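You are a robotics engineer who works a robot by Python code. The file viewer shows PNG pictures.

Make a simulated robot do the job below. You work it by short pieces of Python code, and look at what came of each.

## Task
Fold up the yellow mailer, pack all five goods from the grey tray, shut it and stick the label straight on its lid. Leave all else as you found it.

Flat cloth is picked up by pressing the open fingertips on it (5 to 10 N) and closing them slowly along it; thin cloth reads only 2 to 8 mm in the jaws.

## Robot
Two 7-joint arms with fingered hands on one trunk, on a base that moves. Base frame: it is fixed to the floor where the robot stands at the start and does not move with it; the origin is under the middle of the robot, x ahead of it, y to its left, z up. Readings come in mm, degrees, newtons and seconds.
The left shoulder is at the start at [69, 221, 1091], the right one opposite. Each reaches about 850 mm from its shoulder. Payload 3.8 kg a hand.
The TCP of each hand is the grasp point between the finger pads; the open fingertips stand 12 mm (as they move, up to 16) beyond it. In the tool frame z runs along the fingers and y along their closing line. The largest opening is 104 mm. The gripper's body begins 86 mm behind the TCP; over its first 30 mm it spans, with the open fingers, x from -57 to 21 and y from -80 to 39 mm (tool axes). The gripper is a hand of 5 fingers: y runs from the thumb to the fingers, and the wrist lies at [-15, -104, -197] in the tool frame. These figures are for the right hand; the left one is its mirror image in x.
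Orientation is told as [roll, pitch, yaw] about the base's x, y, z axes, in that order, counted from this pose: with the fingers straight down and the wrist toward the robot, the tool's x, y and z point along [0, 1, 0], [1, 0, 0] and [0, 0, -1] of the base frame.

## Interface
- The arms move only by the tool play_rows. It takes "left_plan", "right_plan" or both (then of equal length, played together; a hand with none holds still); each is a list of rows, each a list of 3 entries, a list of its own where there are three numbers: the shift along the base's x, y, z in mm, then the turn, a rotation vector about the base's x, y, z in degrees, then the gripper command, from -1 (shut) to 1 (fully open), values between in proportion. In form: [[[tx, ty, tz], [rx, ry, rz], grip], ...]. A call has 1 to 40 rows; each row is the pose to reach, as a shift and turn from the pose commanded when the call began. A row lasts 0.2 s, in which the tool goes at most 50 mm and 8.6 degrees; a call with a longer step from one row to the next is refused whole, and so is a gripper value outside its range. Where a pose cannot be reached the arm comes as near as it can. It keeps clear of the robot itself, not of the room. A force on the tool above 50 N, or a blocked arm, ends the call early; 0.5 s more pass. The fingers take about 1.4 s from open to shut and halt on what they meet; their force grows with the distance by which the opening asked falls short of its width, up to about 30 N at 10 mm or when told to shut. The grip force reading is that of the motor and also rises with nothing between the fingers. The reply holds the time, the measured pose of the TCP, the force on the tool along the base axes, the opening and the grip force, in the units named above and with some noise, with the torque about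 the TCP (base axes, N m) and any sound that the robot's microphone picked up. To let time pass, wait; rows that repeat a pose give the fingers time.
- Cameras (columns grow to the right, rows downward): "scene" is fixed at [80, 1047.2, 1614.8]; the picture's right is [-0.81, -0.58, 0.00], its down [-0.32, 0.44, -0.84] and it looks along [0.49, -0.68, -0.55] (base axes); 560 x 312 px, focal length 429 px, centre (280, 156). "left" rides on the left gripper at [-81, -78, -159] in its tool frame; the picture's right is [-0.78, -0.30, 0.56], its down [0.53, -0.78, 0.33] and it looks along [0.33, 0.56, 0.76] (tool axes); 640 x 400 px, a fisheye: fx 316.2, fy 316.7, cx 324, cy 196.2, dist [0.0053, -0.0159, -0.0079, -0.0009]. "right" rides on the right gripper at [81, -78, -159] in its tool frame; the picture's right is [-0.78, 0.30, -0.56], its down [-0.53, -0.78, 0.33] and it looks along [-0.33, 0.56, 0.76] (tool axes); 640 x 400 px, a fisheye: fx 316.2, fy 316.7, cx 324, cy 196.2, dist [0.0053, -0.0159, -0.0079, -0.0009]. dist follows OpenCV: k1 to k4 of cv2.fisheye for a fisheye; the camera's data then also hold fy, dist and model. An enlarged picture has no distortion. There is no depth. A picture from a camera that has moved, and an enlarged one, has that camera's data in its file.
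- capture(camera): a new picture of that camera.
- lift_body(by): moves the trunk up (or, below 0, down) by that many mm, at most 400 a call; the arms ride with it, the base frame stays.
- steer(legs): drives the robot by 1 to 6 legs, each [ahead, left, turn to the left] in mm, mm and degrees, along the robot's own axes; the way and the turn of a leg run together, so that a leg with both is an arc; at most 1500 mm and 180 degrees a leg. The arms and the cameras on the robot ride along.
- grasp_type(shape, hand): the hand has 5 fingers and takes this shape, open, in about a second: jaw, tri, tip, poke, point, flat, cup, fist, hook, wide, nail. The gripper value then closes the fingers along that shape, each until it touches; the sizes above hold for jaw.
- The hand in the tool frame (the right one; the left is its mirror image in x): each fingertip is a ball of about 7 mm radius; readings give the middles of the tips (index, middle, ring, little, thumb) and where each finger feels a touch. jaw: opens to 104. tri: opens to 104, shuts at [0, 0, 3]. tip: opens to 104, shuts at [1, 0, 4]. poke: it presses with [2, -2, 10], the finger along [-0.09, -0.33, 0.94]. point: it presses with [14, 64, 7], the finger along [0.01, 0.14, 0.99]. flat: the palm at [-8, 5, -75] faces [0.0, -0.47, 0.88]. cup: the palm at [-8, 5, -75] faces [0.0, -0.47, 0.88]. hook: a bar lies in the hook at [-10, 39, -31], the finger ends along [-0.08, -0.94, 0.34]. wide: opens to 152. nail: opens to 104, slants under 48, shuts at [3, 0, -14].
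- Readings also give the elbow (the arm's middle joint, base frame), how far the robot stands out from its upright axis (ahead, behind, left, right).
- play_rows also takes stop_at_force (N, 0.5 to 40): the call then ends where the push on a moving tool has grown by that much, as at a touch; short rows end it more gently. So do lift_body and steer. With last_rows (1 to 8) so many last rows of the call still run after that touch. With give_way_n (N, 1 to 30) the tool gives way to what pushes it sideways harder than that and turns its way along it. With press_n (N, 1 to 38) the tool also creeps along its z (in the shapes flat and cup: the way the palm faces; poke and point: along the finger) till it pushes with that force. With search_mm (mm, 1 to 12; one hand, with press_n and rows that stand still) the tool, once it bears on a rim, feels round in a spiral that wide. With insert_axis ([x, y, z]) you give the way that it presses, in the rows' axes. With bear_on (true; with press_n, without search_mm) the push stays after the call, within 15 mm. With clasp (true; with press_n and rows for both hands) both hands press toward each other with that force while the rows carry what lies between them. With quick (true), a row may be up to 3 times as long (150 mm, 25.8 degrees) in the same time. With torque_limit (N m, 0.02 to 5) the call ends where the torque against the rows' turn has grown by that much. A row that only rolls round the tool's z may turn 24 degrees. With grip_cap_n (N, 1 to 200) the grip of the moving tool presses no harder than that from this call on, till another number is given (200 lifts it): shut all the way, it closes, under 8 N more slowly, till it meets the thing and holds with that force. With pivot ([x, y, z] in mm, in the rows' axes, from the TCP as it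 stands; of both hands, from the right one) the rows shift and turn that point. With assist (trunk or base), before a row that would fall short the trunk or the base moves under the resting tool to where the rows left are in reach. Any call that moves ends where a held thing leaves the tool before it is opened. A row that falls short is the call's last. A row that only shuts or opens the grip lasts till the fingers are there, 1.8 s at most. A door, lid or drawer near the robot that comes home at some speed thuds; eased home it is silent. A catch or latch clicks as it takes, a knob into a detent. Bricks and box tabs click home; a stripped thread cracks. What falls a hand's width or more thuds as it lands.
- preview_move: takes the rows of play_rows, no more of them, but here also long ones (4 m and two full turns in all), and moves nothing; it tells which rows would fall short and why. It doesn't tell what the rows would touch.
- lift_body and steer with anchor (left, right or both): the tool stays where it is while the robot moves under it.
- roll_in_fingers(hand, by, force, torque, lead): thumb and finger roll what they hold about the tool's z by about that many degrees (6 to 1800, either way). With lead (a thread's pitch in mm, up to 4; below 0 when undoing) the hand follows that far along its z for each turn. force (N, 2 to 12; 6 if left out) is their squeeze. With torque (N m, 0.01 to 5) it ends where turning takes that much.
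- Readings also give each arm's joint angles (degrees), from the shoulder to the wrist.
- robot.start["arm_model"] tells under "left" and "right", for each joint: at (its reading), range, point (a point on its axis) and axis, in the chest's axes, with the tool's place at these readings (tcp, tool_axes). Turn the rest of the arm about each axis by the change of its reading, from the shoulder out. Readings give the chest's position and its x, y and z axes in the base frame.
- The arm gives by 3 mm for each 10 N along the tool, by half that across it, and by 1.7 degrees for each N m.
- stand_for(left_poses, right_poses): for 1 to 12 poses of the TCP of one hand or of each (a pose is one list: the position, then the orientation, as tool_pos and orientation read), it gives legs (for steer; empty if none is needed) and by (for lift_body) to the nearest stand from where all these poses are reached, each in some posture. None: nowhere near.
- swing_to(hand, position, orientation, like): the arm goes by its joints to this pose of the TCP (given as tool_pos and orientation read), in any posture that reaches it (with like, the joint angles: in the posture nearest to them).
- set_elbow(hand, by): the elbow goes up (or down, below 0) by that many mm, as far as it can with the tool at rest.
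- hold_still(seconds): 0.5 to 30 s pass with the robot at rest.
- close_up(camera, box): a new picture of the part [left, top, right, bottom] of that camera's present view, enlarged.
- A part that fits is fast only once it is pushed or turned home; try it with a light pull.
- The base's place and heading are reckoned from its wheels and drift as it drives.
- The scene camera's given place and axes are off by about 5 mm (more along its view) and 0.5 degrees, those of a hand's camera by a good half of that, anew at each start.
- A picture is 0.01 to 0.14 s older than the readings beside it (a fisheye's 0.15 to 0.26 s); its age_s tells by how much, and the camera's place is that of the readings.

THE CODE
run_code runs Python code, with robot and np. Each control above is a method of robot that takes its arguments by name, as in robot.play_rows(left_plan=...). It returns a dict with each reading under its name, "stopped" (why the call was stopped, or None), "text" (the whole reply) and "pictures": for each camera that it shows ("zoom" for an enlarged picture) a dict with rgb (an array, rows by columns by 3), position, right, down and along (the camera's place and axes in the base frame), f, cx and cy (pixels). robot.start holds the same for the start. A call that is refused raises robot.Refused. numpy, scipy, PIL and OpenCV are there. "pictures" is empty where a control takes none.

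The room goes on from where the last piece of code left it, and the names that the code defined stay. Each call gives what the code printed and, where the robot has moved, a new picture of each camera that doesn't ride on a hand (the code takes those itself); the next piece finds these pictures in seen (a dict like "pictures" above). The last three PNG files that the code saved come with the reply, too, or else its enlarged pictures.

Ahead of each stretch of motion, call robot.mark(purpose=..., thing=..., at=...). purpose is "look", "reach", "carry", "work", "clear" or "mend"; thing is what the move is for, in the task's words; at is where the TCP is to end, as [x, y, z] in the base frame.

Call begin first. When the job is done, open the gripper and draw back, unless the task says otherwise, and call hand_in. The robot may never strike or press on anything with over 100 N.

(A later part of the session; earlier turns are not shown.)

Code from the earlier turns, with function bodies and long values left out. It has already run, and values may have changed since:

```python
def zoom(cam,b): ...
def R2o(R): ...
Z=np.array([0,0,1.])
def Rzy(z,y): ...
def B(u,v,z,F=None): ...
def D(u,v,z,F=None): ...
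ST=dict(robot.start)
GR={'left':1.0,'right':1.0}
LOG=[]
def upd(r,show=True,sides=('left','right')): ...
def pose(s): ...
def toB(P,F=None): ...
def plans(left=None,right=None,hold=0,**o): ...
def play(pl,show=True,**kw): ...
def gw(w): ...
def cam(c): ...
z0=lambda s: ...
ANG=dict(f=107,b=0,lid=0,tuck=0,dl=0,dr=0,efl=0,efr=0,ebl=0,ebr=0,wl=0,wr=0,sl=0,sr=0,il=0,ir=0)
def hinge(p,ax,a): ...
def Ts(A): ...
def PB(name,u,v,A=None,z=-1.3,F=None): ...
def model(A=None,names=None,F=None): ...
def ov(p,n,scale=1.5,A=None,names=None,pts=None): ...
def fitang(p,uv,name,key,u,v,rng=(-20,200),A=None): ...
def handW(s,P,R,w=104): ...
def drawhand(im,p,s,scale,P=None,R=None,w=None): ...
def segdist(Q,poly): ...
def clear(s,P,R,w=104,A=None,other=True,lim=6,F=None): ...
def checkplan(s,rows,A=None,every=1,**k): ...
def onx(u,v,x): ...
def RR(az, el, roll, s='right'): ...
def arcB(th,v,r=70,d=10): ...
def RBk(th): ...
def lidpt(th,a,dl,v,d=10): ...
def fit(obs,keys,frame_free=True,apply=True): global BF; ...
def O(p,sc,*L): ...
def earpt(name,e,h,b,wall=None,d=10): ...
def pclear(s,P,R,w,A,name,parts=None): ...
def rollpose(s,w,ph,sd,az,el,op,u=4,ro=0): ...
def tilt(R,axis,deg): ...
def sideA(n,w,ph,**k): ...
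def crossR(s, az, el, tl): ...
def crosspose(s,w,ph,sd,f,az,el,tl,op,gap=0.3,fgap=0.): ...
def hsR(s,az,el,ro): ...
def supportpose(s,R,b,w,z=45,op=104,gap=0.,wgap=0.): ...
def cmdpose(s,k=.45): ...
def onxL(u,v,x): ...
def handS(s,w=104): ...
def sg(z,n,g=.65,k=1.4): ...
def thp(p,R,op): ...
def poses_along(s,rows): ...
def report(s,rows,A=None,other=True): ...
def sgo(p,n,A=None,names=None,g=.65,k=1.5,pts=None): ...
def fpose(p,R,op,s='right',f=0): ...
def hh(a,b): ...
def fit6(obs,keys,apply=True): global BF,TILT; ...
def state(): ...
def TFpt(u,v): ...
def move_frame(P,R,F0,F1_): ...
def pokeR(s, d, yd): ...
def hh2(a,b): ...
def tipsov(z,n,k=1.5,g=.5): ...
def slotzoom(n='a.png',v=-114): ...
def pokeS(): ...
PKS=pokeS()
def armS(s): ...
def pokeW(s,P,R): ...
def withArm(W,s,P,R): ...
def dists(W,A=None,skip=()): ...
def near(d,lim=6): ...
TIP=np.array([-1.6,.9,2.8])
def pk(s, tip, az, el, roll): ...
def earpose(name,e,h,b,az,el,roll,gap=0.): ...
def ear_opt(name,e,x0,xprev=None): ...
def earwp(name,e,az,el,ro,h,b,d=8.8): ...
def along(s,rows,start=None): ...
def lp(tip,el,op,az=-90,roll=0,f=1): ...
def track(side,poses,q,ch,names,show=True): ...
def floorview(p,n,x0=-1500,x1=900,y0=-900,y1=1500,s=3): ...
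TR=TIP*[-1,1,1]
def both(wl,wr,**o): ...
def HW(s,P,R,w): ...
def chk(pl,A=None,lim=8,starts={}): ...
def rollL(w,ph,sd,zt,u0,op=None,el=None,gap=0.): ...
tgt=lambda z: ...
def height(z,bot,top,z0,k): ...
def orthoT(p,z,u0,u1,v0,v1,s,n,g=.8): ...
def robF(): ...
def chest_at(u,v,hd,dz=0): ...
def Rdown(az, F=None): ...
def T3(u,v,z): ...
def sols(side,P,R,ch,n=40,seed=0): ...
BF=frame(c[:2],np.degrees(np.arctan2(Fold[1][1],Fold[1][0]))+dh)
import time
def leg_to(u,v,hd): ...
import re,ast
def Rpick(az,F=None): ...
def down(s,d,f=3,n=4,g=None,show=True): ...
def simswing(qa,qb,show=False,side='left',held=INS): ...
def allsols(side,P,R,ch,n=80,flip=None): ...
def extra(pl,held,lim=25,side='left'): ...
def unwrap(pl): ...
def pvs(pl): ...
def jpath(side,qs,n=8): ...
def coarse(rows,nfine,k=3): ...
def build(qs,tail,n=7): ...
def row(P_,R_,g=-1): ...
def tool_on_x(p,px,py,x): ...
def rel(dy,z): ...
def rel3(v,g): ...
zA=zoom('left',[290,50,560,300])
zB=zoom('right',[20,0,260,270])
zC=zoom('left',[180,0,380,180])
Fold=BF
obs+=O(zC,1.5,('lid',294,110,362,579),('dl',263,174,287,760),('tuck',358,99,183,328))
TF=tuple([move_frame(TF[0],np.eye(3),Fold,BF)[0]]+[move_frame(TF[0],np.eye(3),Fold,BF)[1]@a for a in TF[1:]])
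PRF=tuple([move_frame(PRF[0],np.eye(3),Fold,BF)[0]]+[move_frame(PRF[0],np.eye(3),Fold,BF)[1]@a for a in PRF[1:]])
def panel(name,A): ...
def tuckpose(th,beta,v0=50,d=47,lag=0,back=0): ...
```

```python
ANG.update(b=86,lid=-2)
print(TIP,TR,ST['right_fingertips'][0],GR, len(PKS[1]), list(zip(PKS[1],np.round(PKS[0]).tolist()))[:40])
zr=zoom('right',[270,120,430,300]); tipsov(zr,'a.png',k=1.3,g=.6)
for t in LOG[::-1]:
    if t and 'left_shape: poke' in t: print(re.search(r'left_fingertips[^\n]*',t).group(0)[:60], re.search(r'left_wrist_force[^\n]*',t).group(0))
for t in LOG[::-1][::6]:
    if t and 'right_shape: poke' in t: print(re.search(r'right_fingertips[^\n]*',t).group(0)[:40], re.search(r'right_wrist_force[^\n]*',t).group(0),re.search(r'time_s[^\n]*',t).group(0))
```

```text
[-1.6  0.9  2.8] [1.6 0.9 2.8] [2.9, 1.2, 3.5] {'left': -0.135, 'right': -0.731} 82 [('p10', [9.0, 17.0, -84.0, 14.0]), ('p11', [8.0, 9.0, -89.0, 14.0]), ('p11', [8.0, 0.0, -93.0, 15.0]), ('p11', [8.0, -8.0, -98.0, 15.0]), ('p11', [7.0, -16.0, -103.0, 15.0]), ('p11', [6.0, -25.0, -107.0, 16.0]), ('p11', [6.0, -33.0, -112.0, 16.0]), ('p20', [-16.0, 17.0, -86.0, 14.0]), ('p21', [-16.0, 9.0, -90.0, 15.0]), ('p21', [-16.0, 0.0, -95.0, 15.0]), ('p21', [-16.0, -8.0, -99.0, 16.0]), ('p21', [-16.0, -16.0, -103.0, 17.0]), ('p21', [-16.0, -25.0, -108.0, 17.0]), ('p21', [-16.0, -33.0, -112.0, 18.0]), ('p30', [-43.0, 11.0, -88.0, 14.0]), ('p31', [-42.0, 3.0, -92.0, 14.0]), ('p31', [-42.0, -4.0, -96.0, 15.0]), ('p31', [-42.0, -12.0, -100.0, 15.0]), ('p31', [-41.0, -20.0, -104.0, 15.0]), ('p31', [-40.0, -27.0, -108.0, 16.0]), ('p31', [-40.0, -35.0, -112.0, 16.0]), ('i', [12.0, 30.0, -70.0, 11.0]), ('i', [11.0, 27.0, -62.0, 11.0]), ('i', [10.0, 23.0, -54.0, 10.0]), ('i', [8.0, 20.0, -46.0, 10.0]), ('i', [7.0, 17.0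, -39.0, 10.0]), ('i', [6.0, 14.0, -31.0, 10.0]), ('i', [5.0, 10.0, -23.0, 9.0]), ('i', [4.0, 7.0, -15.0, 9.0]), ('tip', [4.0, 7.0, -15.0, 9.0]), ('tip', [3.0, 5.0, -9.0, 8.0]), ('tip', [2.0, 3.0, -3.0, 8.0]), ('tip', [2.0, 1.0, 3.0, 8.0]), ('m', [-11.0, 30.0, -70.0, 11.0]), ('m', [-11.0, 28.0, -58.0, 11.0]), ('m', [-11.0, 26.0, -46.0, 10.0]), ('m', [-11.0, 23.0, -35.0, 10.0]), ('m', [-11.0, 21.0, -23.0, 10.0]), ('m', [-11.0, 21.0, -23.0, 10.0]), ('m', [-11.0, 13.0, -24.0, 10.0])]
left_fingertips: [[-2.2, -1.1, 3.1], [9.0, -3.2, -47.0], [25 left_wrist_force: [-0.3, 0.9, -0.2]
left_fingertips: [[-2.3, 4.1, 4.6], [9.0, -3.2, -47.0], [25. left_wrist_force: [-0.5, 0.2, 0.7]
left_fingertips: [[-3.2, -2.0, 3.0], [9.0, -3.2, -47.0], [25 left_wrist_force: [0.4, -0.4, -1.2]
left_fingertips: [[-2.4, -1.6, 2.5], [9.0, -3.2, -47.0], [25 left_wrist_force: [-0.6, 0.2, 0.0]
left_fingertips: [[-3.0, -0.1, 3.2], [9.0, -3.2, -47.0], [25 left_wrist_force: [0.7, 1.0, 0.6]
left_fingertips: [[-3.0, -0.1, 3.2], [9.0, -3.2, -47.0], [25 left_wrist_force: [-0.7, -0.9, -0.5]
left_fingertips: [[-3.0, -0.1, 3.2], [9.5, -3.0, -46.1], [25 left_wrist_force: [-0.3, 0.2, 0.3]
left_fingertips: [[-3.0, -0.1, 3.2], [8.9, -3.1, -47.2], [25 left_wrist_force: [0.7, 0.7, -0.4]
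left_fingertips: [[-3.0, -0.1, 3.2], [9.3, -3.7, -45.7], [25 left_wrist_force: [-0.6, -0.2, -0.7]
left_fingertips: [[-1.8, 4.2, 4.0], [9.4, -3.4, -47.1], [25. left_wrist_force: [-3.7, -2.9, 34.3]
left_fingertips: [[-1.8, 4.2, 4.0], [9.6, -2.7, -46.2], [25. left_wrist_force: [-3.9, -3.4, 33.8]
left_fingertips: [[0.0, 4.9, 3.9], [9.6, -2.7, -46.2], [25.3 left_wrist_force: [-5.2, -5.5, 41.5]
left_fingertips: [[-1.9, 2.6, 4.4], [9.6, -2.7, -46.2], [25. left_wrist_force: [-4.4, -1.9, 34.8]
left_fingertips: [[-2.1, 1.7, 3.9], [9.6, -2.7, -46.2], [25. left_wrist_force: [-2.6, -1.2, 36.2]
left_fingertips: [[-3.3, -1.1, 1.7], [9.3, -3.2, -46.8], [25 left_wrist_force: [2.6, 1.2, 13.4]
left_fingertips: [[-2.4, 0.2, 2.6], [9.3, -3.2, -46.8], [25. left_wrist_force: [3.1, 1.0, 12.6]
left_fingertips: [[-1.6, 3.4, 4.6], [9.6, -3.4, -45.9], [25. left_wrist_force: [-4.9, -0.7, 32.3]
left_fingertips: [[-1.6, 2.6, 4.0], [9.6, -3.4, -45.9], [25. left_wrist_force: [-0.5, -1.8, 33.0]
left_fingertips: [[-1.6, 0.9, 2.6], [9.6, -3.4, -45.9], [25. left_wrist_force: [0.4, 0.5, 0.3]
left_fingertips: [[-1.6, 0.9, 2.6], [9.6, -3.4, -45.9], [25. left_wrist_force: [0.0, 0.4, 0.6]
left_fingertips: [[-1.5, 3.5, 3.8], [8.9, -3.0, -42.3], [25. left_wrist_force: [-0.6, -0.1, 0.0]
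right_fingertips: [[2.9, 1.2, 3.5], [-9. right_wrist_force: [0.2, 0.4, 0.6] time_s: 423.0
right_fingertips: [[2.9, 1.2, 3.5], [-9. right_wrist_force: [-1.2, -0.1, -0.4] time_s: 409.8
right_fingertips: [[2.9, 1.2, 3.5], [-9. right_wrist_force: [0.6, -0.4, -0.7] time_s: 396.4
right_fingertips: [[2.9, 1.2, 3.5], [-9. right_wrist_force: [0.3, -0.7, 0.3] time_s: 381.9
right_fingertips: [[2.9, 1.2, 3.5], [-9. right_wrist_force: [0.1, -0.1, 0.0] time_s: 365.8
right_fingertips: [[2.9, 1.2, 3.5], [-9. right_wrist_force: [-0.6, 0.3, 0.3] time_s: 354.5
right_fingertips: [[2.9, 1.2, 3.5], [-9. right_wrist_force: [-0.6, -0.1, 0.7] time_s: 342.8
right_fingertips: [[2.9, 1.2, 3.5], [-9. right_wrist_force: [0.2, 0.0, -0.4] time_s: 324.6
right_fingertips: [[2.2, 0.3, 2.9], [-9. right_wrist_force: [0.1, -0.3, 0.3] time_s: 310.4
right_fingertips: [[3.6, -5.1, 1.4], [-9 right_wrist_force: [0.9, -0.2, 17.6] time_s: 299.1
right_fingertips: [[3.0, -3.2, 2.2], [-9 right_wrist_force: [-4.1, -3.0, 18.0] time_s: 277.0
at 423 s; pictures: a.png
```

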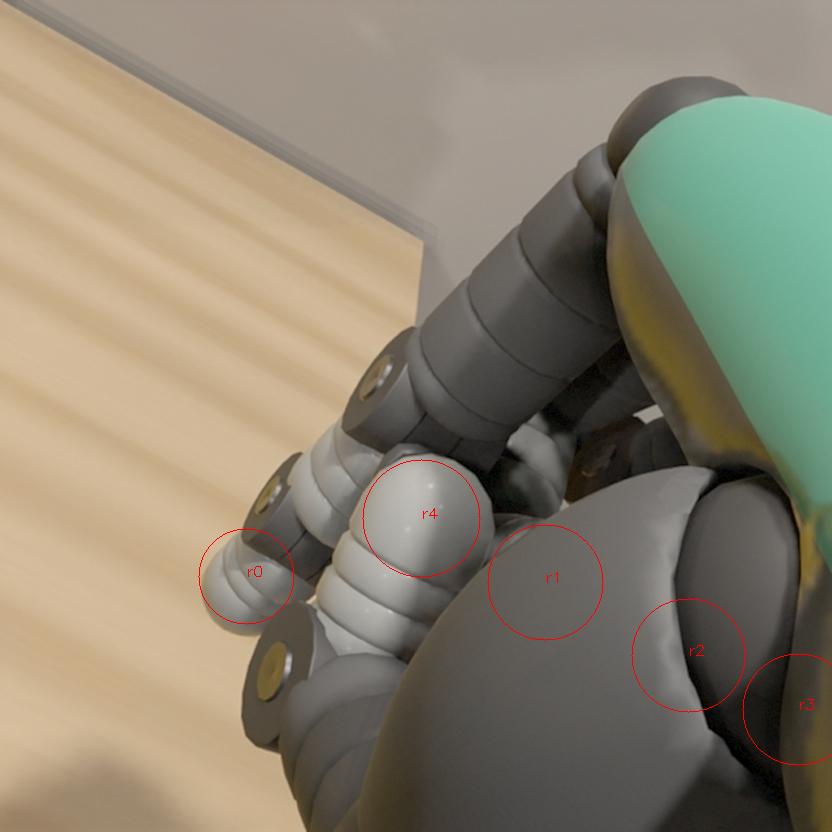

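```python
def Alid(al,ph,tk=60): return dict(ANG,lid=180-ANG['b']-al,dl=ph,dr=ph,tuck=tk)
def flap(side,al,ph,d,az,el,roll,s_=92,off=0):
    sg_=1 if side=='left' else -1
    tip=PB('dl' if side=='left' else 'dr',149.5+s_,sg_*(110+d),Alid(al,ph),z=-2.6-7.3-off)
    return pk(side,tip,-az*sg_,el,roll)
FP=[(96,0,85,80,-20,70,14),(96,0,54,80,-20,70,10),(96,0,54,80,-20,70,0),(95,15,52,78,-20,70,0),(94,30,50,74,-22,70,0),(93,50,47,68,-24,70,0),(92,70,45,60,-26,70,0),(90,85,44,54,-28,70,0),(86,97,44,50,-30,70,0),(70,97,44,50,-32,70,0),(55,97,44,50,-34,70,0),(40,95,44,50,-36,70,0)]
def fp(side,k): al,ph,d,az,el,ro,off=k; return flap(side,al,ph,d,az,el,ro,off=off)
for k in FP:
    Wd={s_:withArm(pokeW(s_,*fp(s_,k)),s_,*fp(s_,k)) for s_ in ('left','right')}
    print(k[:3],np.round(toB(fp('left',k)[0])),near(dists(Wd['left'],Alid(k[0],k[1]),skip=[('dl','tip')]),14),hh2(Wd['left'],Wd['right'])[0])
P0,R0=pose('right')
print('right',pvs({'right_plan':[row(*fp('right',k)) for k in FP]}))
P0,R0=pose('left')
def TW(beta=15,v0=40):
    f=lambda t_,**k: tuckpose(t_,beta,v0,lag=-10+t_*30/110,**k)
    return f
f=TW()
W=[(B(-10,50,315),f(0)[1]),f(0,back=42),f(0)]+[f(t_) for t_ in (20,40,60,80,95,110,85,62)]+[f(62,back=50),(B(-20,190,240),fp('left',FP[0])[1])]
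print('left',pvs({'left_plan':[row(*w) for w in W]+[row(*fp('left',k)) for k in FP]}))
print([near(dists(HW('left',*f(t_),3),dict(ANG,tuck=t_),skip=[('tuck','i0'),('tuck','m0'),('tuck','th0'),('tuck','r'),('tuck','l')]),25) for t_ in (0,60,110)])
```

```text
(96, 0, 85) [110. 198. 161.] {'PRINTER': (10.2, 'wrist')} 375.0
(96, 0, 54) [106. 167. 162.] {'dl': (5.4, 'th'), 'PRINTER': (9.3, 'wrist')} 313.0
(96, 0, 54) [ 96. 167. 163.] {'dl': (-1.5, 'i'), 'PRINTER': (10.3, 'wrist')} 313.0
(95, 15, 52) [ 81. 165. 164.] {'dl': (0.3, 'i')} 309.9
(94, 30, 50) [ 67. 160. 165.] {'dl': (2.3, 'i')} 300.2
(93, 50, 47) [ 52. 149. 166.] {'dl': (5.9, 'i')} 278.6
(92, 70, 45) [ 41. 136. 166.] {'dl': (5.9, 'th')} 251.3
(90, 85, 44) [ 34. 124. 164.] {'dl': (6.1, 'th')} 206.1
(86, 97, 44) [ 26. 115. 161.] {'dl': (7.6, 'th')} 158.2
(70, 97, 44) [  4. 115. 144.] {'dl': (3.8, 'th')} 153.8
(55, 97, 44) [-12. 115. 122.] {'dl': (-0.4, 'th')} 149.2
(40, 95, 44) [-22. 116.  98.] {'dl': (-0.0, 'th'), 'il': (13.7, 'tip')} 147.6
right every row is in reach
left every row is in reach
[{'tuck': (3.4, 'th1')}, {'tuck': (2.5, 'th1')}, {'tuck': (1.1, 'th1')}]
at 423 s; pictures: scene
```

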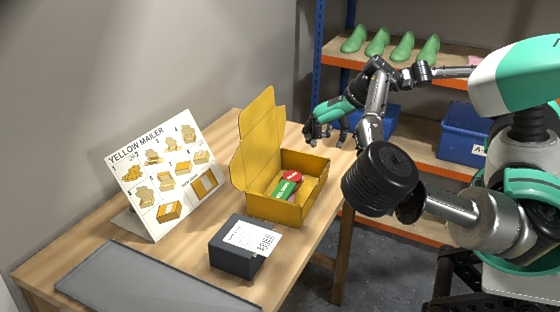

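```python
def score(al,ph,d,az,el,ro,s_=92):
    Pp,Rp=flap('left',al,ph,d,az,el,ro,s_=s_); A=Alid(al,ph)
    dd=dists(withArm(pokeW('left',Pp,Rp),'left',Pp,Rp),A,skip=[('dl','tip'),('dl','i'),('il','tip'),('sl','tip'),('wl','tip')])
    Rf=RR(-az,el,ro,'left'); c=panel('dl',A)[2]; a,p_,l=c@Rf[:,2],-c@Rf[:,1],c@Rf[:,0]
    pr_=dd.pop('PRINTER')[0]; k=min(dd,key=lambda k:dd[k][0])
    return round(7.3-(9*a-5.5*p_+4*abs(l)),1),dd[k][0],k,dd[k][1],pr_
for az,el,ro in [(78,-25,85),(70,-25,90),(65,-25,100),(62,-20,95),(60,-15,90),(60,-25,110),(65,-30,120),(58,-12,100),(62,-10,90)]:
    print((az,el,ro),[score(al,ph,d,az,el,ro) for al,ph,d in ((96,0,54),(93,50,47),(86,97,44),(40,95,44))])
```

```text
(78, -25, 85) [(np.float64(14.3), 8.7, 'dl', 'm', 48.4), (np.float64(5.1), 6.3, 'dl', 'th', 51.6), (np.float64(-2.3), 14.6, 'dl', 'th', 55.9), (np.float64(-1.8), 10.6, 'dl', 'th', -6.3)]
(70, -25, 90) [(np.float64(15.4), 7.6, 'dl', 'm', 49.6), (np.float64(7.1), 5.7, 'dl', 'th', 53.5), (np.float64(-1.1), 10.2, 'dl', 'th', 57.2), (np.float64(-0.5), 6.1, 'dl', 'th', -3.6)]
(65, -25, 100) [(np.float64(15.0), 7.3, 'dl', 'm', 50.4), (np.float64(8.9), 4.6, 'dl', 'th', 53.4), (np.float64(0.2), 5.4, 'dl', 'th', 59.3), (np.float64(0.9), 2.4, 'dl', 'th', 1.1)]
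(62, -20, 95) [(np.float64(15.8), 6.8, 'dl', 'm', 45.6), (np.float64(9.1), 5.6, 'dl', 'm', 48.8), (np.float64(0.4), 7.1, 'dl', 'th', 53.6), (np.float64(1.0), 3.0, 'dl', 'th', -6.0)]
(60, -15, 90) [(np.float64(16.5), 5.9, 'dl', 'm', 41.1), (np.float64(9.1), 4.8, 'dl', 'm', 44.9), (np.float64(0.5), 8.6, 'dl', 'th', 45.1), (np.float64(1.0), 3.3, 'dl', 'th', -5.5)]
(60, -25, 110) [(np.float64(14.4), 7.7, 'dl', 'm', 51.2), (np.float64(9.2), 3.4, 'dl', 'th', 55.2), (np.float64(1.6), 0.9, 'dl', 'th', 64.2), (np.float64(2.4), -1.1, 'dl', 'th', 9.8)]
(65, -30, 120) [(np.float64(12.8), 7.7, 'dl', 'm', 58.3), (np.float64(8.2), 0.9, 'dl', 'th', 62.2), (np.float64(1.7), 0.4, 'dl', 'th', 70.9), (np.float64(2.5), -3.5, 'dl', 'th', 18.3)]
(58, -12, 100) [(np.float64(16.1), 5.8, 'dl', 'm', 38.3), (np.float64(9.6), 3.6, 'dl', 'm', 42.9), (np.float64(1.3), 6.5, 'dl', 'th', 43.9), (np.float64(1.9), 1.5, 'wl', 'r', 2.9)]
(62, -10, 90) [(np.float64(16.3), 5.0, 'dl', 'm', 36.1), (np.float64(8.7), 4.4, 'dl', 'm', 38.9), (np.float64(0.3), 10.2, 'dl', 'th', 37.5), (np.float64(0.8), 4.6, 'dl', 'th', -4.7)]
at 423 s; pictures: none, as the robot has not moved
```

```python
for (al,ph,d) in ((96,0,54),(93,50,47),(88,97,43),(60,97,42),(42,96,42)):
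    L=[]
    for az in (60,70,80,90):
        for el in (-15,-25,-35,-45):
            for ro in (50,70,85,100):
                sc=score(al,ph,d,az,el,ro,s_=97); L.append((round(min(sc[1],sc[4]-8,14)+min(sc[0],2)*.8,1),(az,el,ro),tuple(map(str,sc))))
    print((al,ph),*sorted(L,reverse=True)[:4],sep='\n    ')
```

```text
(96, 0)
    (14.7, (90, -35, 50), ('8.9', '13.1', 'dl', 'th', '34.8'))
    (14.7, (90, -45, 50), ('9.1', '13.1', 'dl', 'm', '67.4'))
    (13.4, (80, -35, 50), ('10.8', '11.8', 'dl', 'm', '27.4'))
    (13.0, (90, -35, 70), ('11.1', '11.4', 'dl', 'm', '61.8'))
(93, 50)
    (np.float64(11.8), (90, -45, 50), ('-0.0', '11.8', 'dl', 'th', '65.5'))
    (np.float64(11.7), (90, -35, 50), ('-0.2', '11.9', 'dl', 'th', '31.0'))
    (np.float64(10.8), (90, -25, 70), ('1.6', '9.5', 'dl', 'th', '34.7'))
    (np.float64(10.6), (80, -45, 50), ('1.5', '9.4', 'dl', 'th', '64.2'))
(88, 97)
    (np.float64(12.6), (80, -15, 100), ('-1.8', '14.1', 'dl', 'th', '52.1'))
    (np.float64(12.6), (70, -15, 70), ('-1.8', '14.9', 'dl', 'th', '30.0'))
    (np.float64(12.3), (70, -25, 70), ('-2.1', '14.5', 'dl', 'th', '49.1'))
    (np.float64(12.3), (60, -25, 50), ('-2.1', '14.1', 'dl', 'th', '26.2'))
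(60, 97)
    (np.float64(12.0), (90, -45, 85), ('-2.5', '14.4', 'dl', 'th', '48.9'))
    (np.float64(11.9), (90, -25, 100), ('-2.6', '15.4', 'dl', 'th', '32.0'))
    (np.float64(11.9), (80, -45, 70), ('-2.6', '14.3', 'dl', 'th', '47.7'))
    (np.float64(11.7), (80, -25, 85), ('-2.4', '13.6', 'dl', 'th', '30.4'))
(42, 96)
    (np.float64(12.1), (80, -45, 70), ('-2.4', '14.3', 'dl', 'th', '25.9'))
    (np.float64(11.8), (90, -45, 85), ('-2.3', '13.6', 'dl', 'th', '26.9'))
    (np.float64(11.5), (90, -45, 70), ('-3.1', '18.3', 'dl', 'th', '24.8'))
    (np.float64(9.8), (60, -45, 50), ('-1.7', '11.2', 'dl', 'th', '26.1'))
at 423 s; pictures: none, as the robot has not moved
```

```python
FP=[(96,0,88,82,-33,60,14),(96,0,57,82,-33,60,9),(96,0,57,82,-33,60,0),(95,15,53,82,-33,60,0),(94,30,49,82,-34,60,0),(93,50,45,81,-35,61,0),(92,70,42,80,-36,62,0),(90,85,40,80,-37,63,0),(87,98,38.5,79,-38,64,0),(70,98,38.5,79,-40,65,0),(55,98,38.5,78,-42,66,0),(39,96,38.5,78,-44,68,0)]
def fp(side,k): al,ph,d,az,el,ro,off=k; return flap(side,al,ph,d,az,el,ro,s_=97,off=off)
f=TW()
wl=[(B(-30,50,305),f(0)[1],gw(44)),(f(0,back=46)[0]+D(-25,0,2),f(0)[1]),f(0,back=40)]
Pr_,Rr_=fp('right',FP[0])
wr=[(B(20,-255,165),Rr_),(Pr_,Rr_)]
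pl=both(wl,wr,step=40,ang=7.5)
ok=chk(pl,lim=9)
P0,R0=pose('right'); print('right',pvs({'right_plan':pl['right_plan']+[row(*fp('right',k)) for k in FP]}))
if ok:
    robot.mark(purpose='reach',thing="mailer's tuck flap",at=np.round(f(0)[0]).tolist())
    play(pl); time.sleep(.3); pL=cam('left'); pR=cam('right'); sgo(pL,'a.png'); sgo(pR,'b.png')
```

```text
11 rows: every row is in reach
right every row is in reach
t 428.6 stopped: None | left joints allow a turn about the tool's z of: [70.0, -50.0] / right joints allow a turn about the tool's z of: [10.0, -50.0]
  L [693.2, 310.2, 1159.0] [-15.0, -4.2, 12.4] F [0.1, -0.7, 0.8] w 44.8 g 0.0 elb [ 297.  487. 1203.] q [121, 22, -80, 62, 80, -75, 48]
  R [758.6, 70.1, 1020.4] [67.8, -35.0, 3.4] F [0.2, 0.2, 0.2] w 0.0 g 0.0 elb [ 345. -246.  972.] q [58, 47, -38, 77, -37, 25, 148]
at 429 s; pictures: scene, a.png, b.png
```

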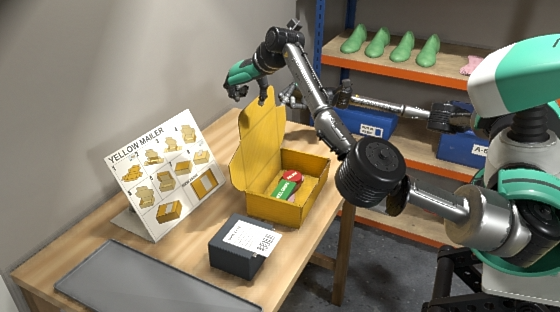

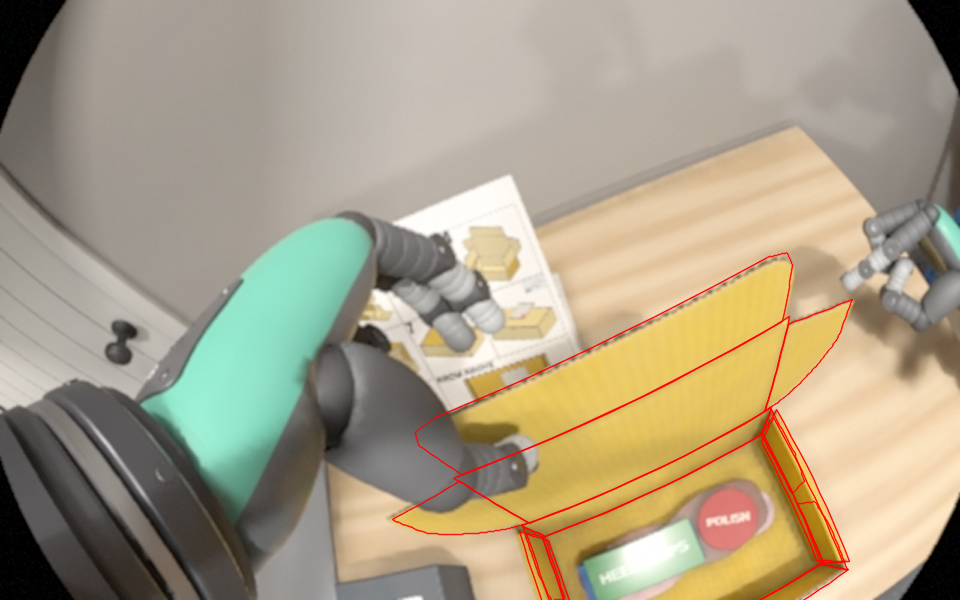

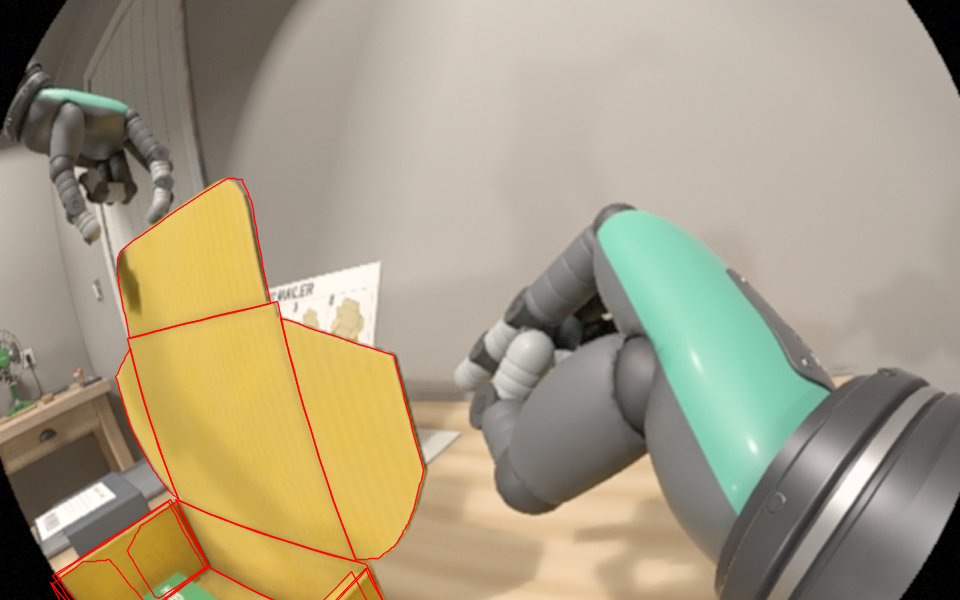

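```python
pl=plans(left=[(*f(0,back=14),gw(22)),(*f(0),gw(10))],step=22); pl['left_plan']+=[pl['left_plan'][-1][:2]+[-1]]*2
play(pl,grip_cap_n=10)
print(ST['left_fingertips'])
W=[f(t_) for t_ in (10,20,30,40,50,60,70,80,90,100,110)]
pl=plans(left=W,step=14,ang=6,blend=3); t=pvs(pl); print(len(pl['left_plan']),t)
if t.startswith('every') and ST.get('left_touch') and ST['left_width']<6:
    robot.mark(purpose='work',thing="mailer's tuck flap",at=np.round(f(110)[0]).tolist())
    play(pl,stop_at_force=14)
time.sleep(.3); pL=cam('left'); pR=cam('right'); sgo(pL,'a.png',A=dict(ANG,tuck=110)); sgo(pR,'b.png',A=dict(ANG,tuck=110))
```

```text
t 431.9 stopped: None | left joints allow a turn about the tool's z of: [70.0, -60.0]
  L [693.4, 303.7, 1121.0] [-15.0, -4.2, 12.5] F [0.5, 0.3, 0.2] w 0.0 g 10.0 elb [ 296.  496. 1189.] q [118, 24, -82, 68, 78, -71, 52]
     left_mean force [0.15, -0.09, -0.01]
     left_touch [[-8.3, 0.3, 3.4], [8.2, -0.5, 3.1], None, None, [0.3, -3.4, 4.2]]
  R [760.2, 70.5, 1019.1] [67.8, -35.1, 3.5] F [-0.7, 1.2, 0.3] w 0.0 g 0.1 elb [ 345. -246.  971.] q [58, 47, -38, 77, -37, 25, 148]
     right_mean force [-0.03, -0.03, 0.09]
[[-8.4, 5.0, 5.2], [8.2, 3.8, 3.5], [23.8, -6.6, -64.1], [36.6, -6.5, -69.7], [-0.8, -9.0, 2.8]]
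15 every row is in reach
t 434.6 stopped: stopped in row 9 (left hand): the force on the tool changed by as much as was asked; the commanded pose now lies on the row's line, as far along as the tool got | left joints allow a turn about the tool's z of: [50.0, -120.0] / stopped in row 9 (left hand): the force on the tool changed by as much as was asked; the commanded pose now lies on the row's line, as far along as the tool got
  L [654.1, 294.4, 1114.7] [-15.6, -42.8, 13.3] F [1.0, -0.3, 2.8] w 0.0 g 10.0 elb [ 241.  572. 1147.] q [112, 44, -89, 112, 24, -60, 90]
     left_touch [[-10.2, 1.5, 2.3], [8.2, -0.1, 2.3], None, None, [-0.1, -3.1, 4.4]]
  R [759.9, 70.4, 1019.4] [67.7, -35.1, 3.4] F [0.2, 0.0, -0.8] w 0.0 g 0.1 elb [ 346. -248.  975.] q [58, 47, -38, 77, -37, 25, 148]
at 435 s; pictures: scene, a.png, b.png
```

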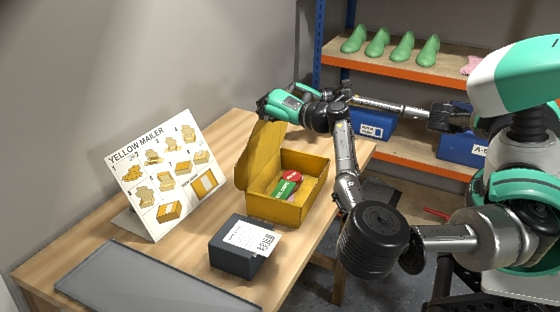

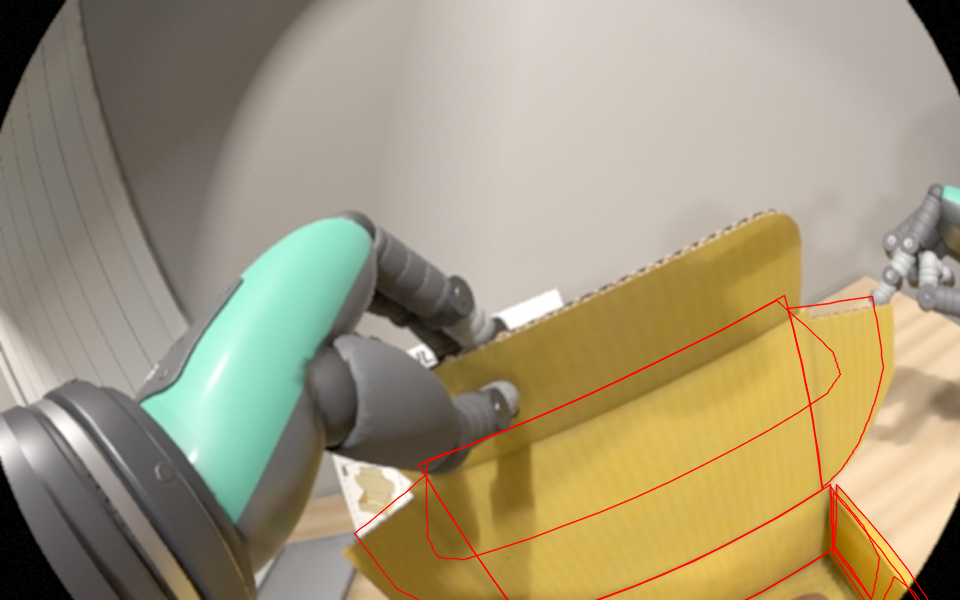

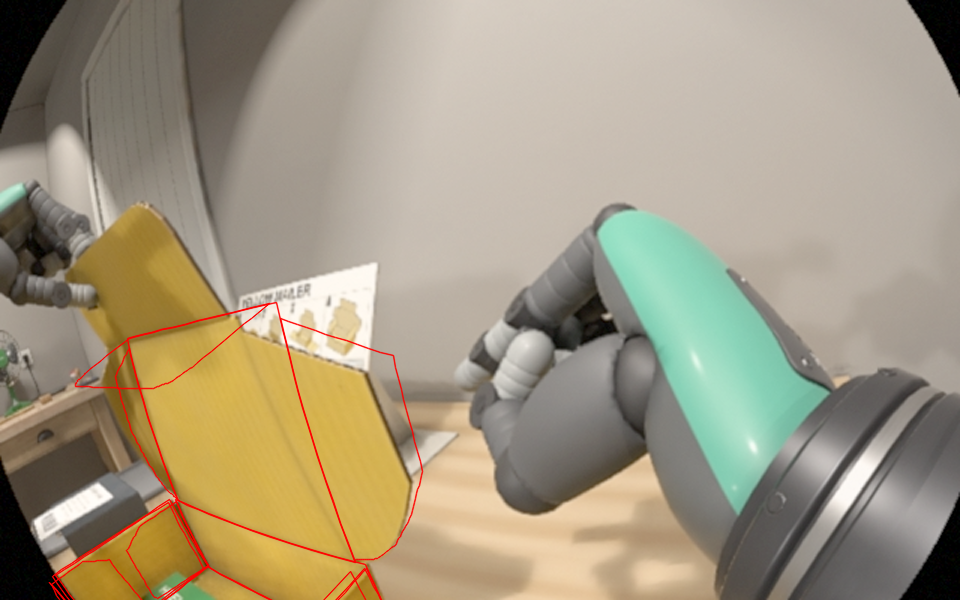

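```python
print(LOG[-1])
zA=zoom('left',[230,100,620,400]); sg(zA,'a.png',g=.8,k=1.5)
zB=zoom('right',[0,110,300,400]); sg(zB,'b.png',g=.8,k=1.5)
print(toB(pose('left')[0]),[ (t_,np.round(toB(f(t_)[0]),1).tolist()) for t_ in (40,50,60)])
```

```text
time_s: 434.6
left_tool_pos: [654.1, 294.4, 1114.7]
left_orientation: [-15.6, -42.8, 13.3]
left_wrist_force: [1.0, -0.3, 2.8]
left_wrist_torque: [0.0, 0.14, 0.04]
left_width: 0.0
left_grasp_force: 10.0
left_shape: tri
left_fingertips: [[-9.6, 5.9, 4.5], [7.9, 4.3, 4.1], [24.8, -4.2, -65.2], [36.9, -5.9, -70.3], [-1.0, -6.6, 1.7]]
left_touch: [[-10.2, 1.5, 2.3], [8.2, -0.1, 2.3], -, -, [-0.1, -3.1, 4.4]]
left_joint angles: [112.2, 43.7, -89.0, 111.8, 24.2, -59.5, 90.3]
left_elbow: [241.2, 571.5, 1147.3]
right_tool_pos: [759.9, 70.4, 1019.4]
right_orientation: [67.7, -35.1, 3.4]
right_wrist_force: [0.2, 0.0, -0.8]
right_wrist_torque: [0.03, 0.02, -0.01]
right_width: 0.0
right_grasp_force: 0.1
right_shape: poke
right_fingertips: [[2.9, 1.2, 3.5], [-9.4, -4.6, -46.8], [-25.2, -7.3, -54.6], [-37.3, -9.0, -60.4], [5.6, -3.1, -41.2]]
right_joint angles: [58.2, 47.1, -38.4, 77.3, -36.7, 25.4, 148.5]
right_elbow: [346.1, -247.5, 974.6]
left joints allow a turn about the tool's z of: [50.0, -120.0]
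trunk travel left (down, up): [-185.0, 271.0]
robot x, y, heading: [29.8, 125.6, 11.4]
stands out: [739.0, 337.0, 464.0, 496.0]
chest position: [56.7, 127.5, 1109.8]
chest axes: [[0.9625, 0.1907, -0.1931], [-0.1944, 0.9809, 0.0], [0.1894, 0.0376, 0.9812]]
stopped in row 9 (left hand): the force on the tool changed by as much as was asked; the commanded pose now lies on the row's line, as far along as the tool got
[ 56.2  42.1 261.2] [(40, [66.8, 40.9, 258.9]), (50, [60.1, 40.9, 253.5]), (60, [54.5, 40.9, 247.0])]
at 435 s; pictures: a.png, b.png
```

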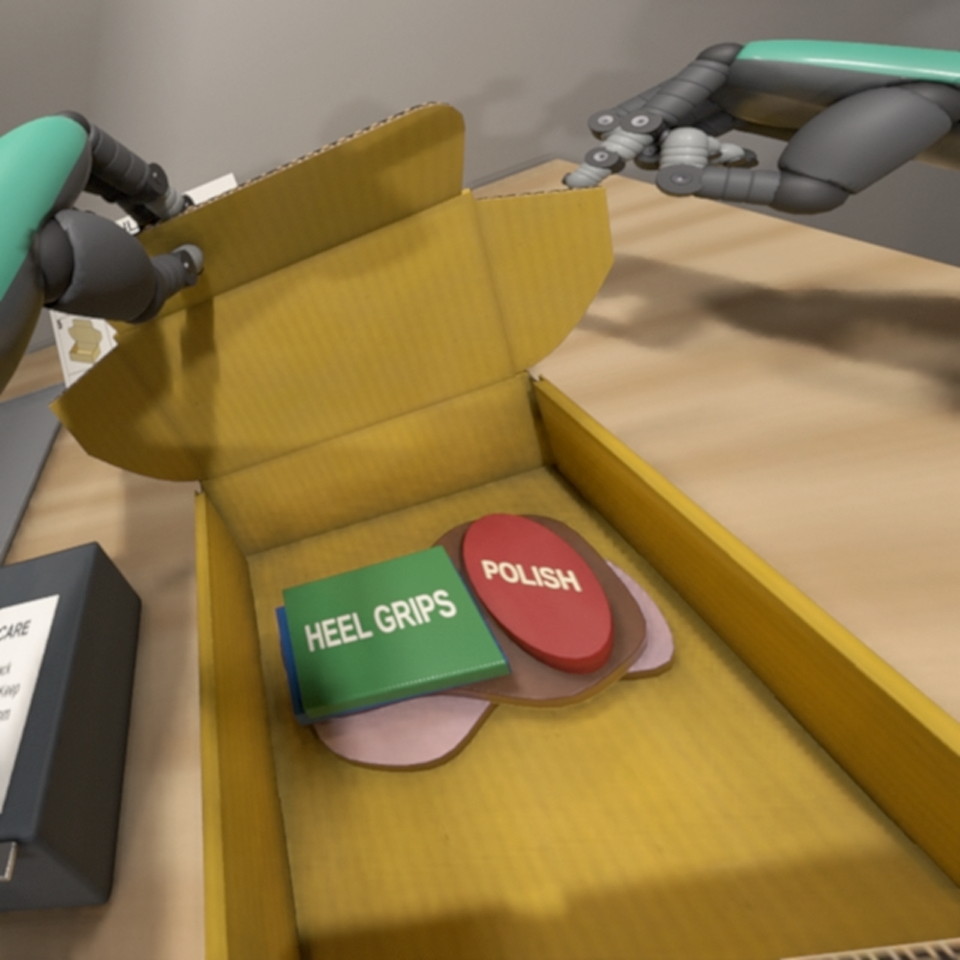

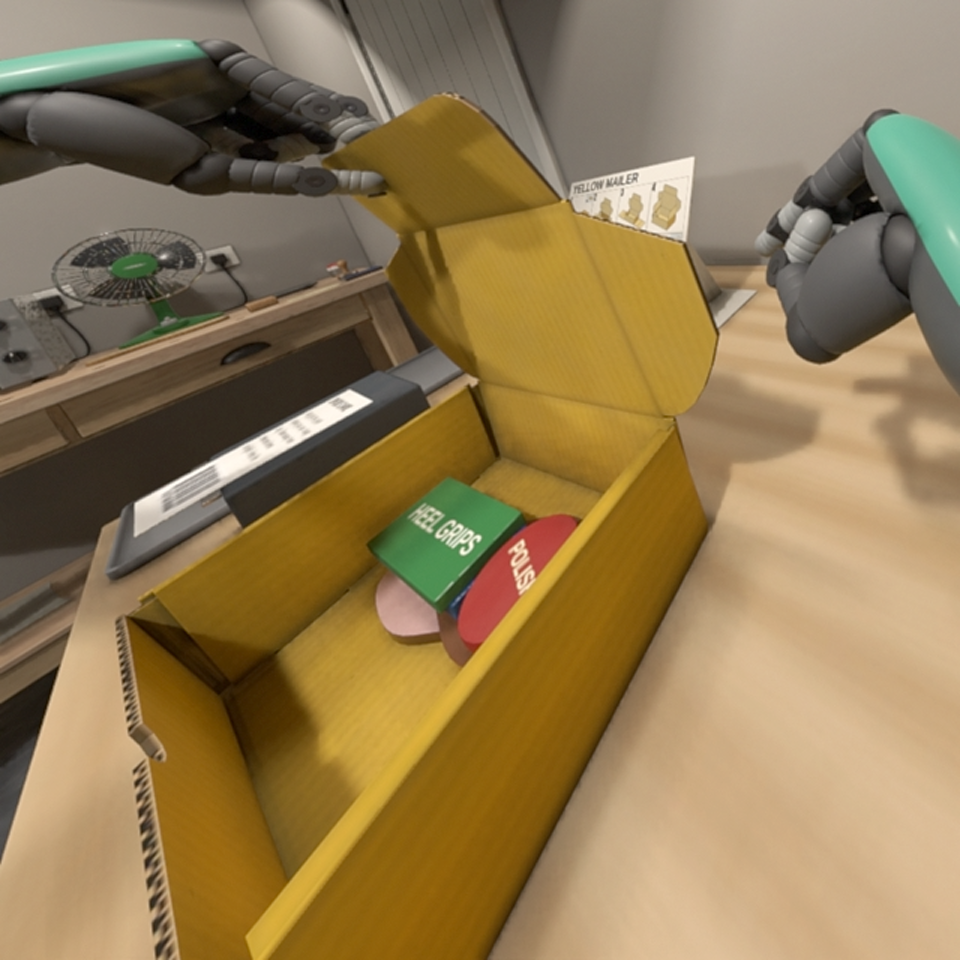

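```python
obs=O(zA,1.5,('lid',294,-110,470,190),('dr',263,-174,606,186),('dr',212,-174,612,258),('dl',263,174,52,405),('tuck',363,-86,430,103),('tuck',345,-104.5,463,125),('lid',149.5,-113,527,372),('lid',149.5,113,198,482),('base',73.5,-112.7,548,465,0),('base',73.5,112.7,248,555,0))
obs+=O(zB,1.5,('lid',294,-110,570,201),('lid',294,110,399,235),('dr',263,-174,685,243),('dl',263,174,385,270),('tuck',363,-86,450,94),('base',73.5,112.7,501,458,0),('base',-73.5,112.7,232,686,0),('base',75,-121,707,526,-2.5),('f',-149,117,120,618))
fit(obs,['f','b','lid','tuck'],apply=False)
ANGf=dict(ANG); fit(obs,['b','lid','tuck'],frame_free=False)
sgo(zA,'a.png',k=1.3); sgo(zB,'b.png',k=1.3)
P,R=pose('left'); Tt=np.linalg.inv(Ts(ANG)['tuck'])
for tp in ST['left_touch']:
    if tp: print(np.round((Tt@np.r_[toB(P+R@np.array(tp)),1])[:3]-[294,0,0],1))
```

```text
frame [612.8 243.3  12.1] {'f': np.float64(82.1), 'b': np.float64(89.2), 'lid': np.float64(3.6), 'tuck': np.float64(19.1)} res mm [ 0.9  3.4  4.5  2.2  4.1  3.8  4.2  9.  10.1  8.8  1.7  2.7  2.   1.2
  7.2 10.5  8.4  3.9  4.3]
frame [608.4 241.   12.6] {'b': np.float64(85.5), 'lid': np.float64(7.3), 'tuck': np.float64(19.4)} res mm [ 1.4  4.8  3.1  2.   3.5  4.1  3.8  9.9  9.1  2.4  2.4  2.6  0.5  1.6
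  5.1  1.9 39.9  3.5 18.1]
[47.7 31.7 -3. ]
[42.6 49.5 -3. ]
[41.7 40.9 -0.3]
at 435 s; pictures: a.png, b.png
```

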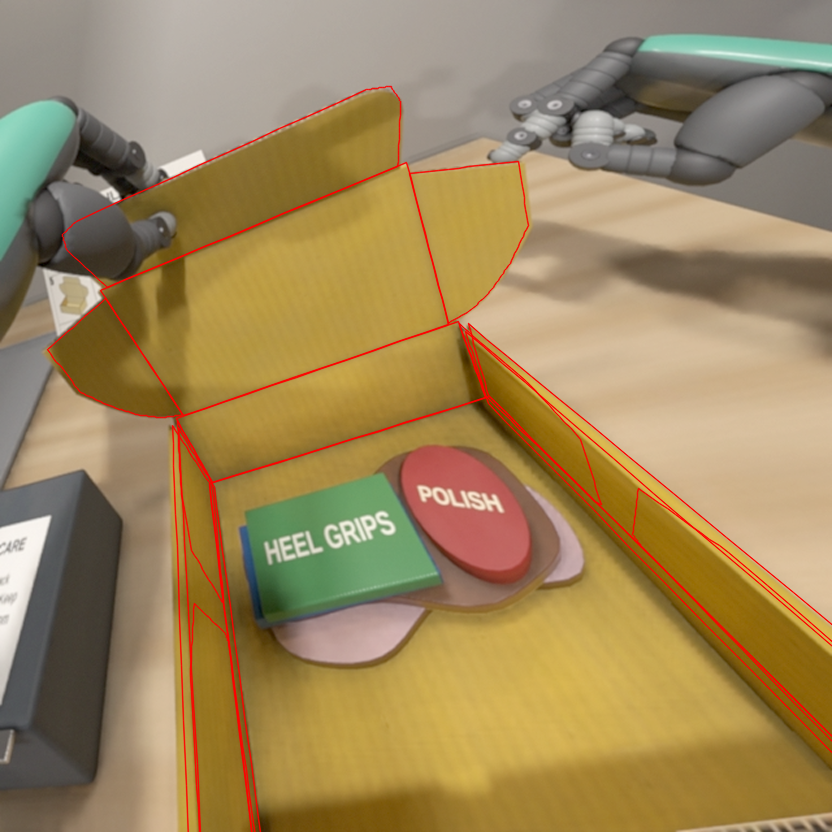

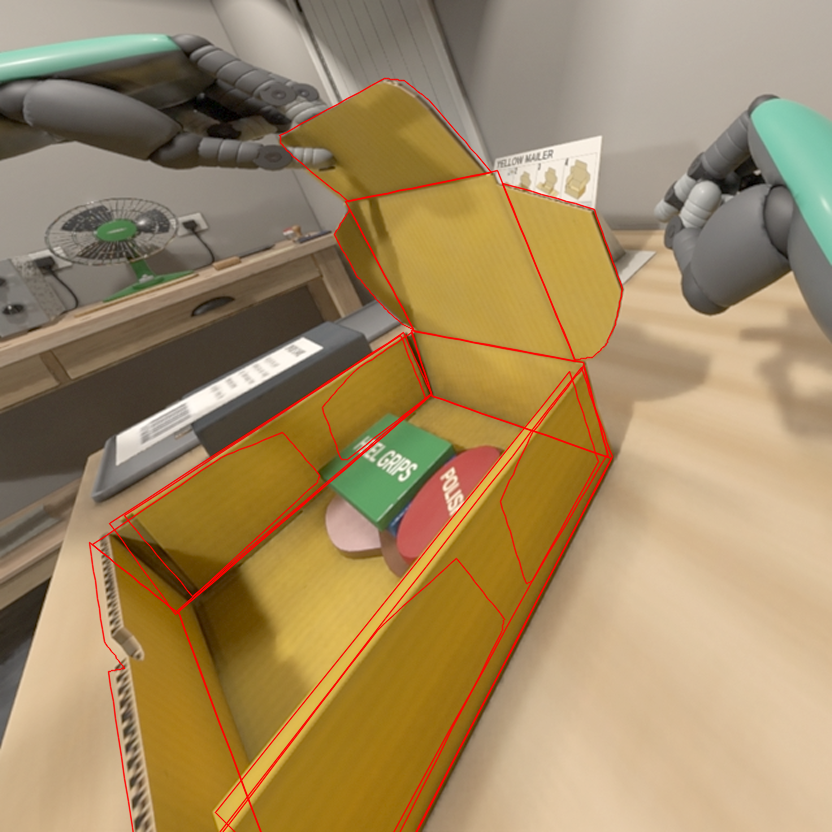

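```python
upd(robot.hold_still(seconds=.6),sides=('left',)); print(ST['left_wrist_torque'])
ANG.update(b=86,lid=4)
f2=lambda t_,lead,**k: tuckpose(t_,15,41,d=44,lag=-lead,**k)
print(toB(f2(22,20)[0]),R2o(f2(22,20)[1]),toB(pose('left')[0]))
KS=[(32,20),(42,20),(52,18),(62,13),(72,7),(82,0),(92,-7),(104,-16)]
W=[f2(*k) for k in KS]
pl=plans(left=W,step=10,ang=5,blend=2); t=pvs(pl); print(len(pl['left_plan']),t)
print([near(dists(HW('left',*f2(*k),3),dict(ANG,tuck=k[0]),skip=[('tuck','i0'),('tuck','m0'),('tuck','th0'),('tuck','r'),('tuck','l')]),25) for k in KS[::2]+KS[-1:]])
```

```text
t 435.2 stopped: None | 
  L [654.2, 294.4, 1114.6] [-15.5, -42.9, 13.3] F [-0.7, -0.1, 2.3] w 0.0 g 10.3 elb [ 241.  570. 1147.] q [112, 44, -89, 112, 24, -60, 90]
     left_mean force [-0.19, 0.17, 3.26]
     left_touch [[-9.8, 2.0, 3.2], [7.5, 0.4, 2.2], None, None, [-0.5, -2.8, 4.1]]
[0.02, 0.12, 0.05]
[ 61.1  41.9 261.2] [-15.         -42.          12.56196651] [ 56.3  42.1 261.1]
11 every row is in reach
[{'tuck': (1.8, 'i1')}, {'tuck': (2.2, 'i1')}, {'tuck': (3.3, 'th1')}, {'tuck': (2.5, 'th1')}, {'tuck': (1.5, 'th1')}]
at 435 s; pictures: scene
```

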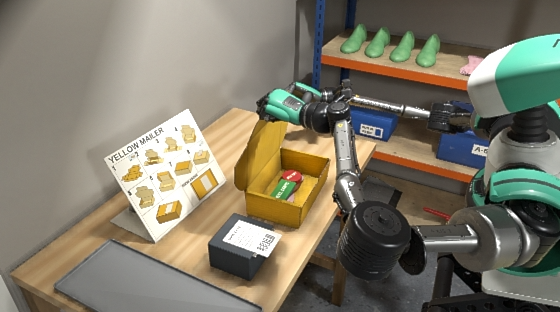

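```python
pl['left_plan']=[[[0,0,0],[0,0,0],-1]]+pl['left_plan']+[pl['left_plan'][-1]]*2
play(pl,grip_cap_n=22,stop_at_force=22); print(ST['left_wrist_torque'])
time.sleep(.3); pL=cam('left'); pR=cam('right'); sgo(pL,'a.png',A=dict(ANG,tuck=104)); sgo(pR,'b.png',A=dict(ANG,tuck=104))
```

```text
t 438.8 stopped: None | left joints allow a turn about the tool's z of: [130.0, -170.0]
  L [631.7, 286.8, 1063.3] [-20.7, -88.6, 17.6] F [0.2, -1.6, 7.7] w 0.0 g 22.1 elb [ 242.  571. 1049.] q [89, 42, -100, 109, -60, -72, 123]
     left_mean force [-0.44, -1.42, 7.09]
     left_touch [[-8.9, 0.3, 5.4], [11.5, 0.4, 4.9], None, None, [-0.3, -4.2, 2.4]]
  R [759.4, 69.3, 1020.7] [67.7, -35.1, 3.4] F [-0.7, 0.9, -0.6] w 0.0 g 0.0 elb [ 345. -245.  972.] q [58, 47, -38, 77, -37, 26, 148]
     right_mean force [0.12, -0.02, 0.04]
[0.05, -0.16, 0.03]
at 439 s; pictures: scene, a.png, b.png
```

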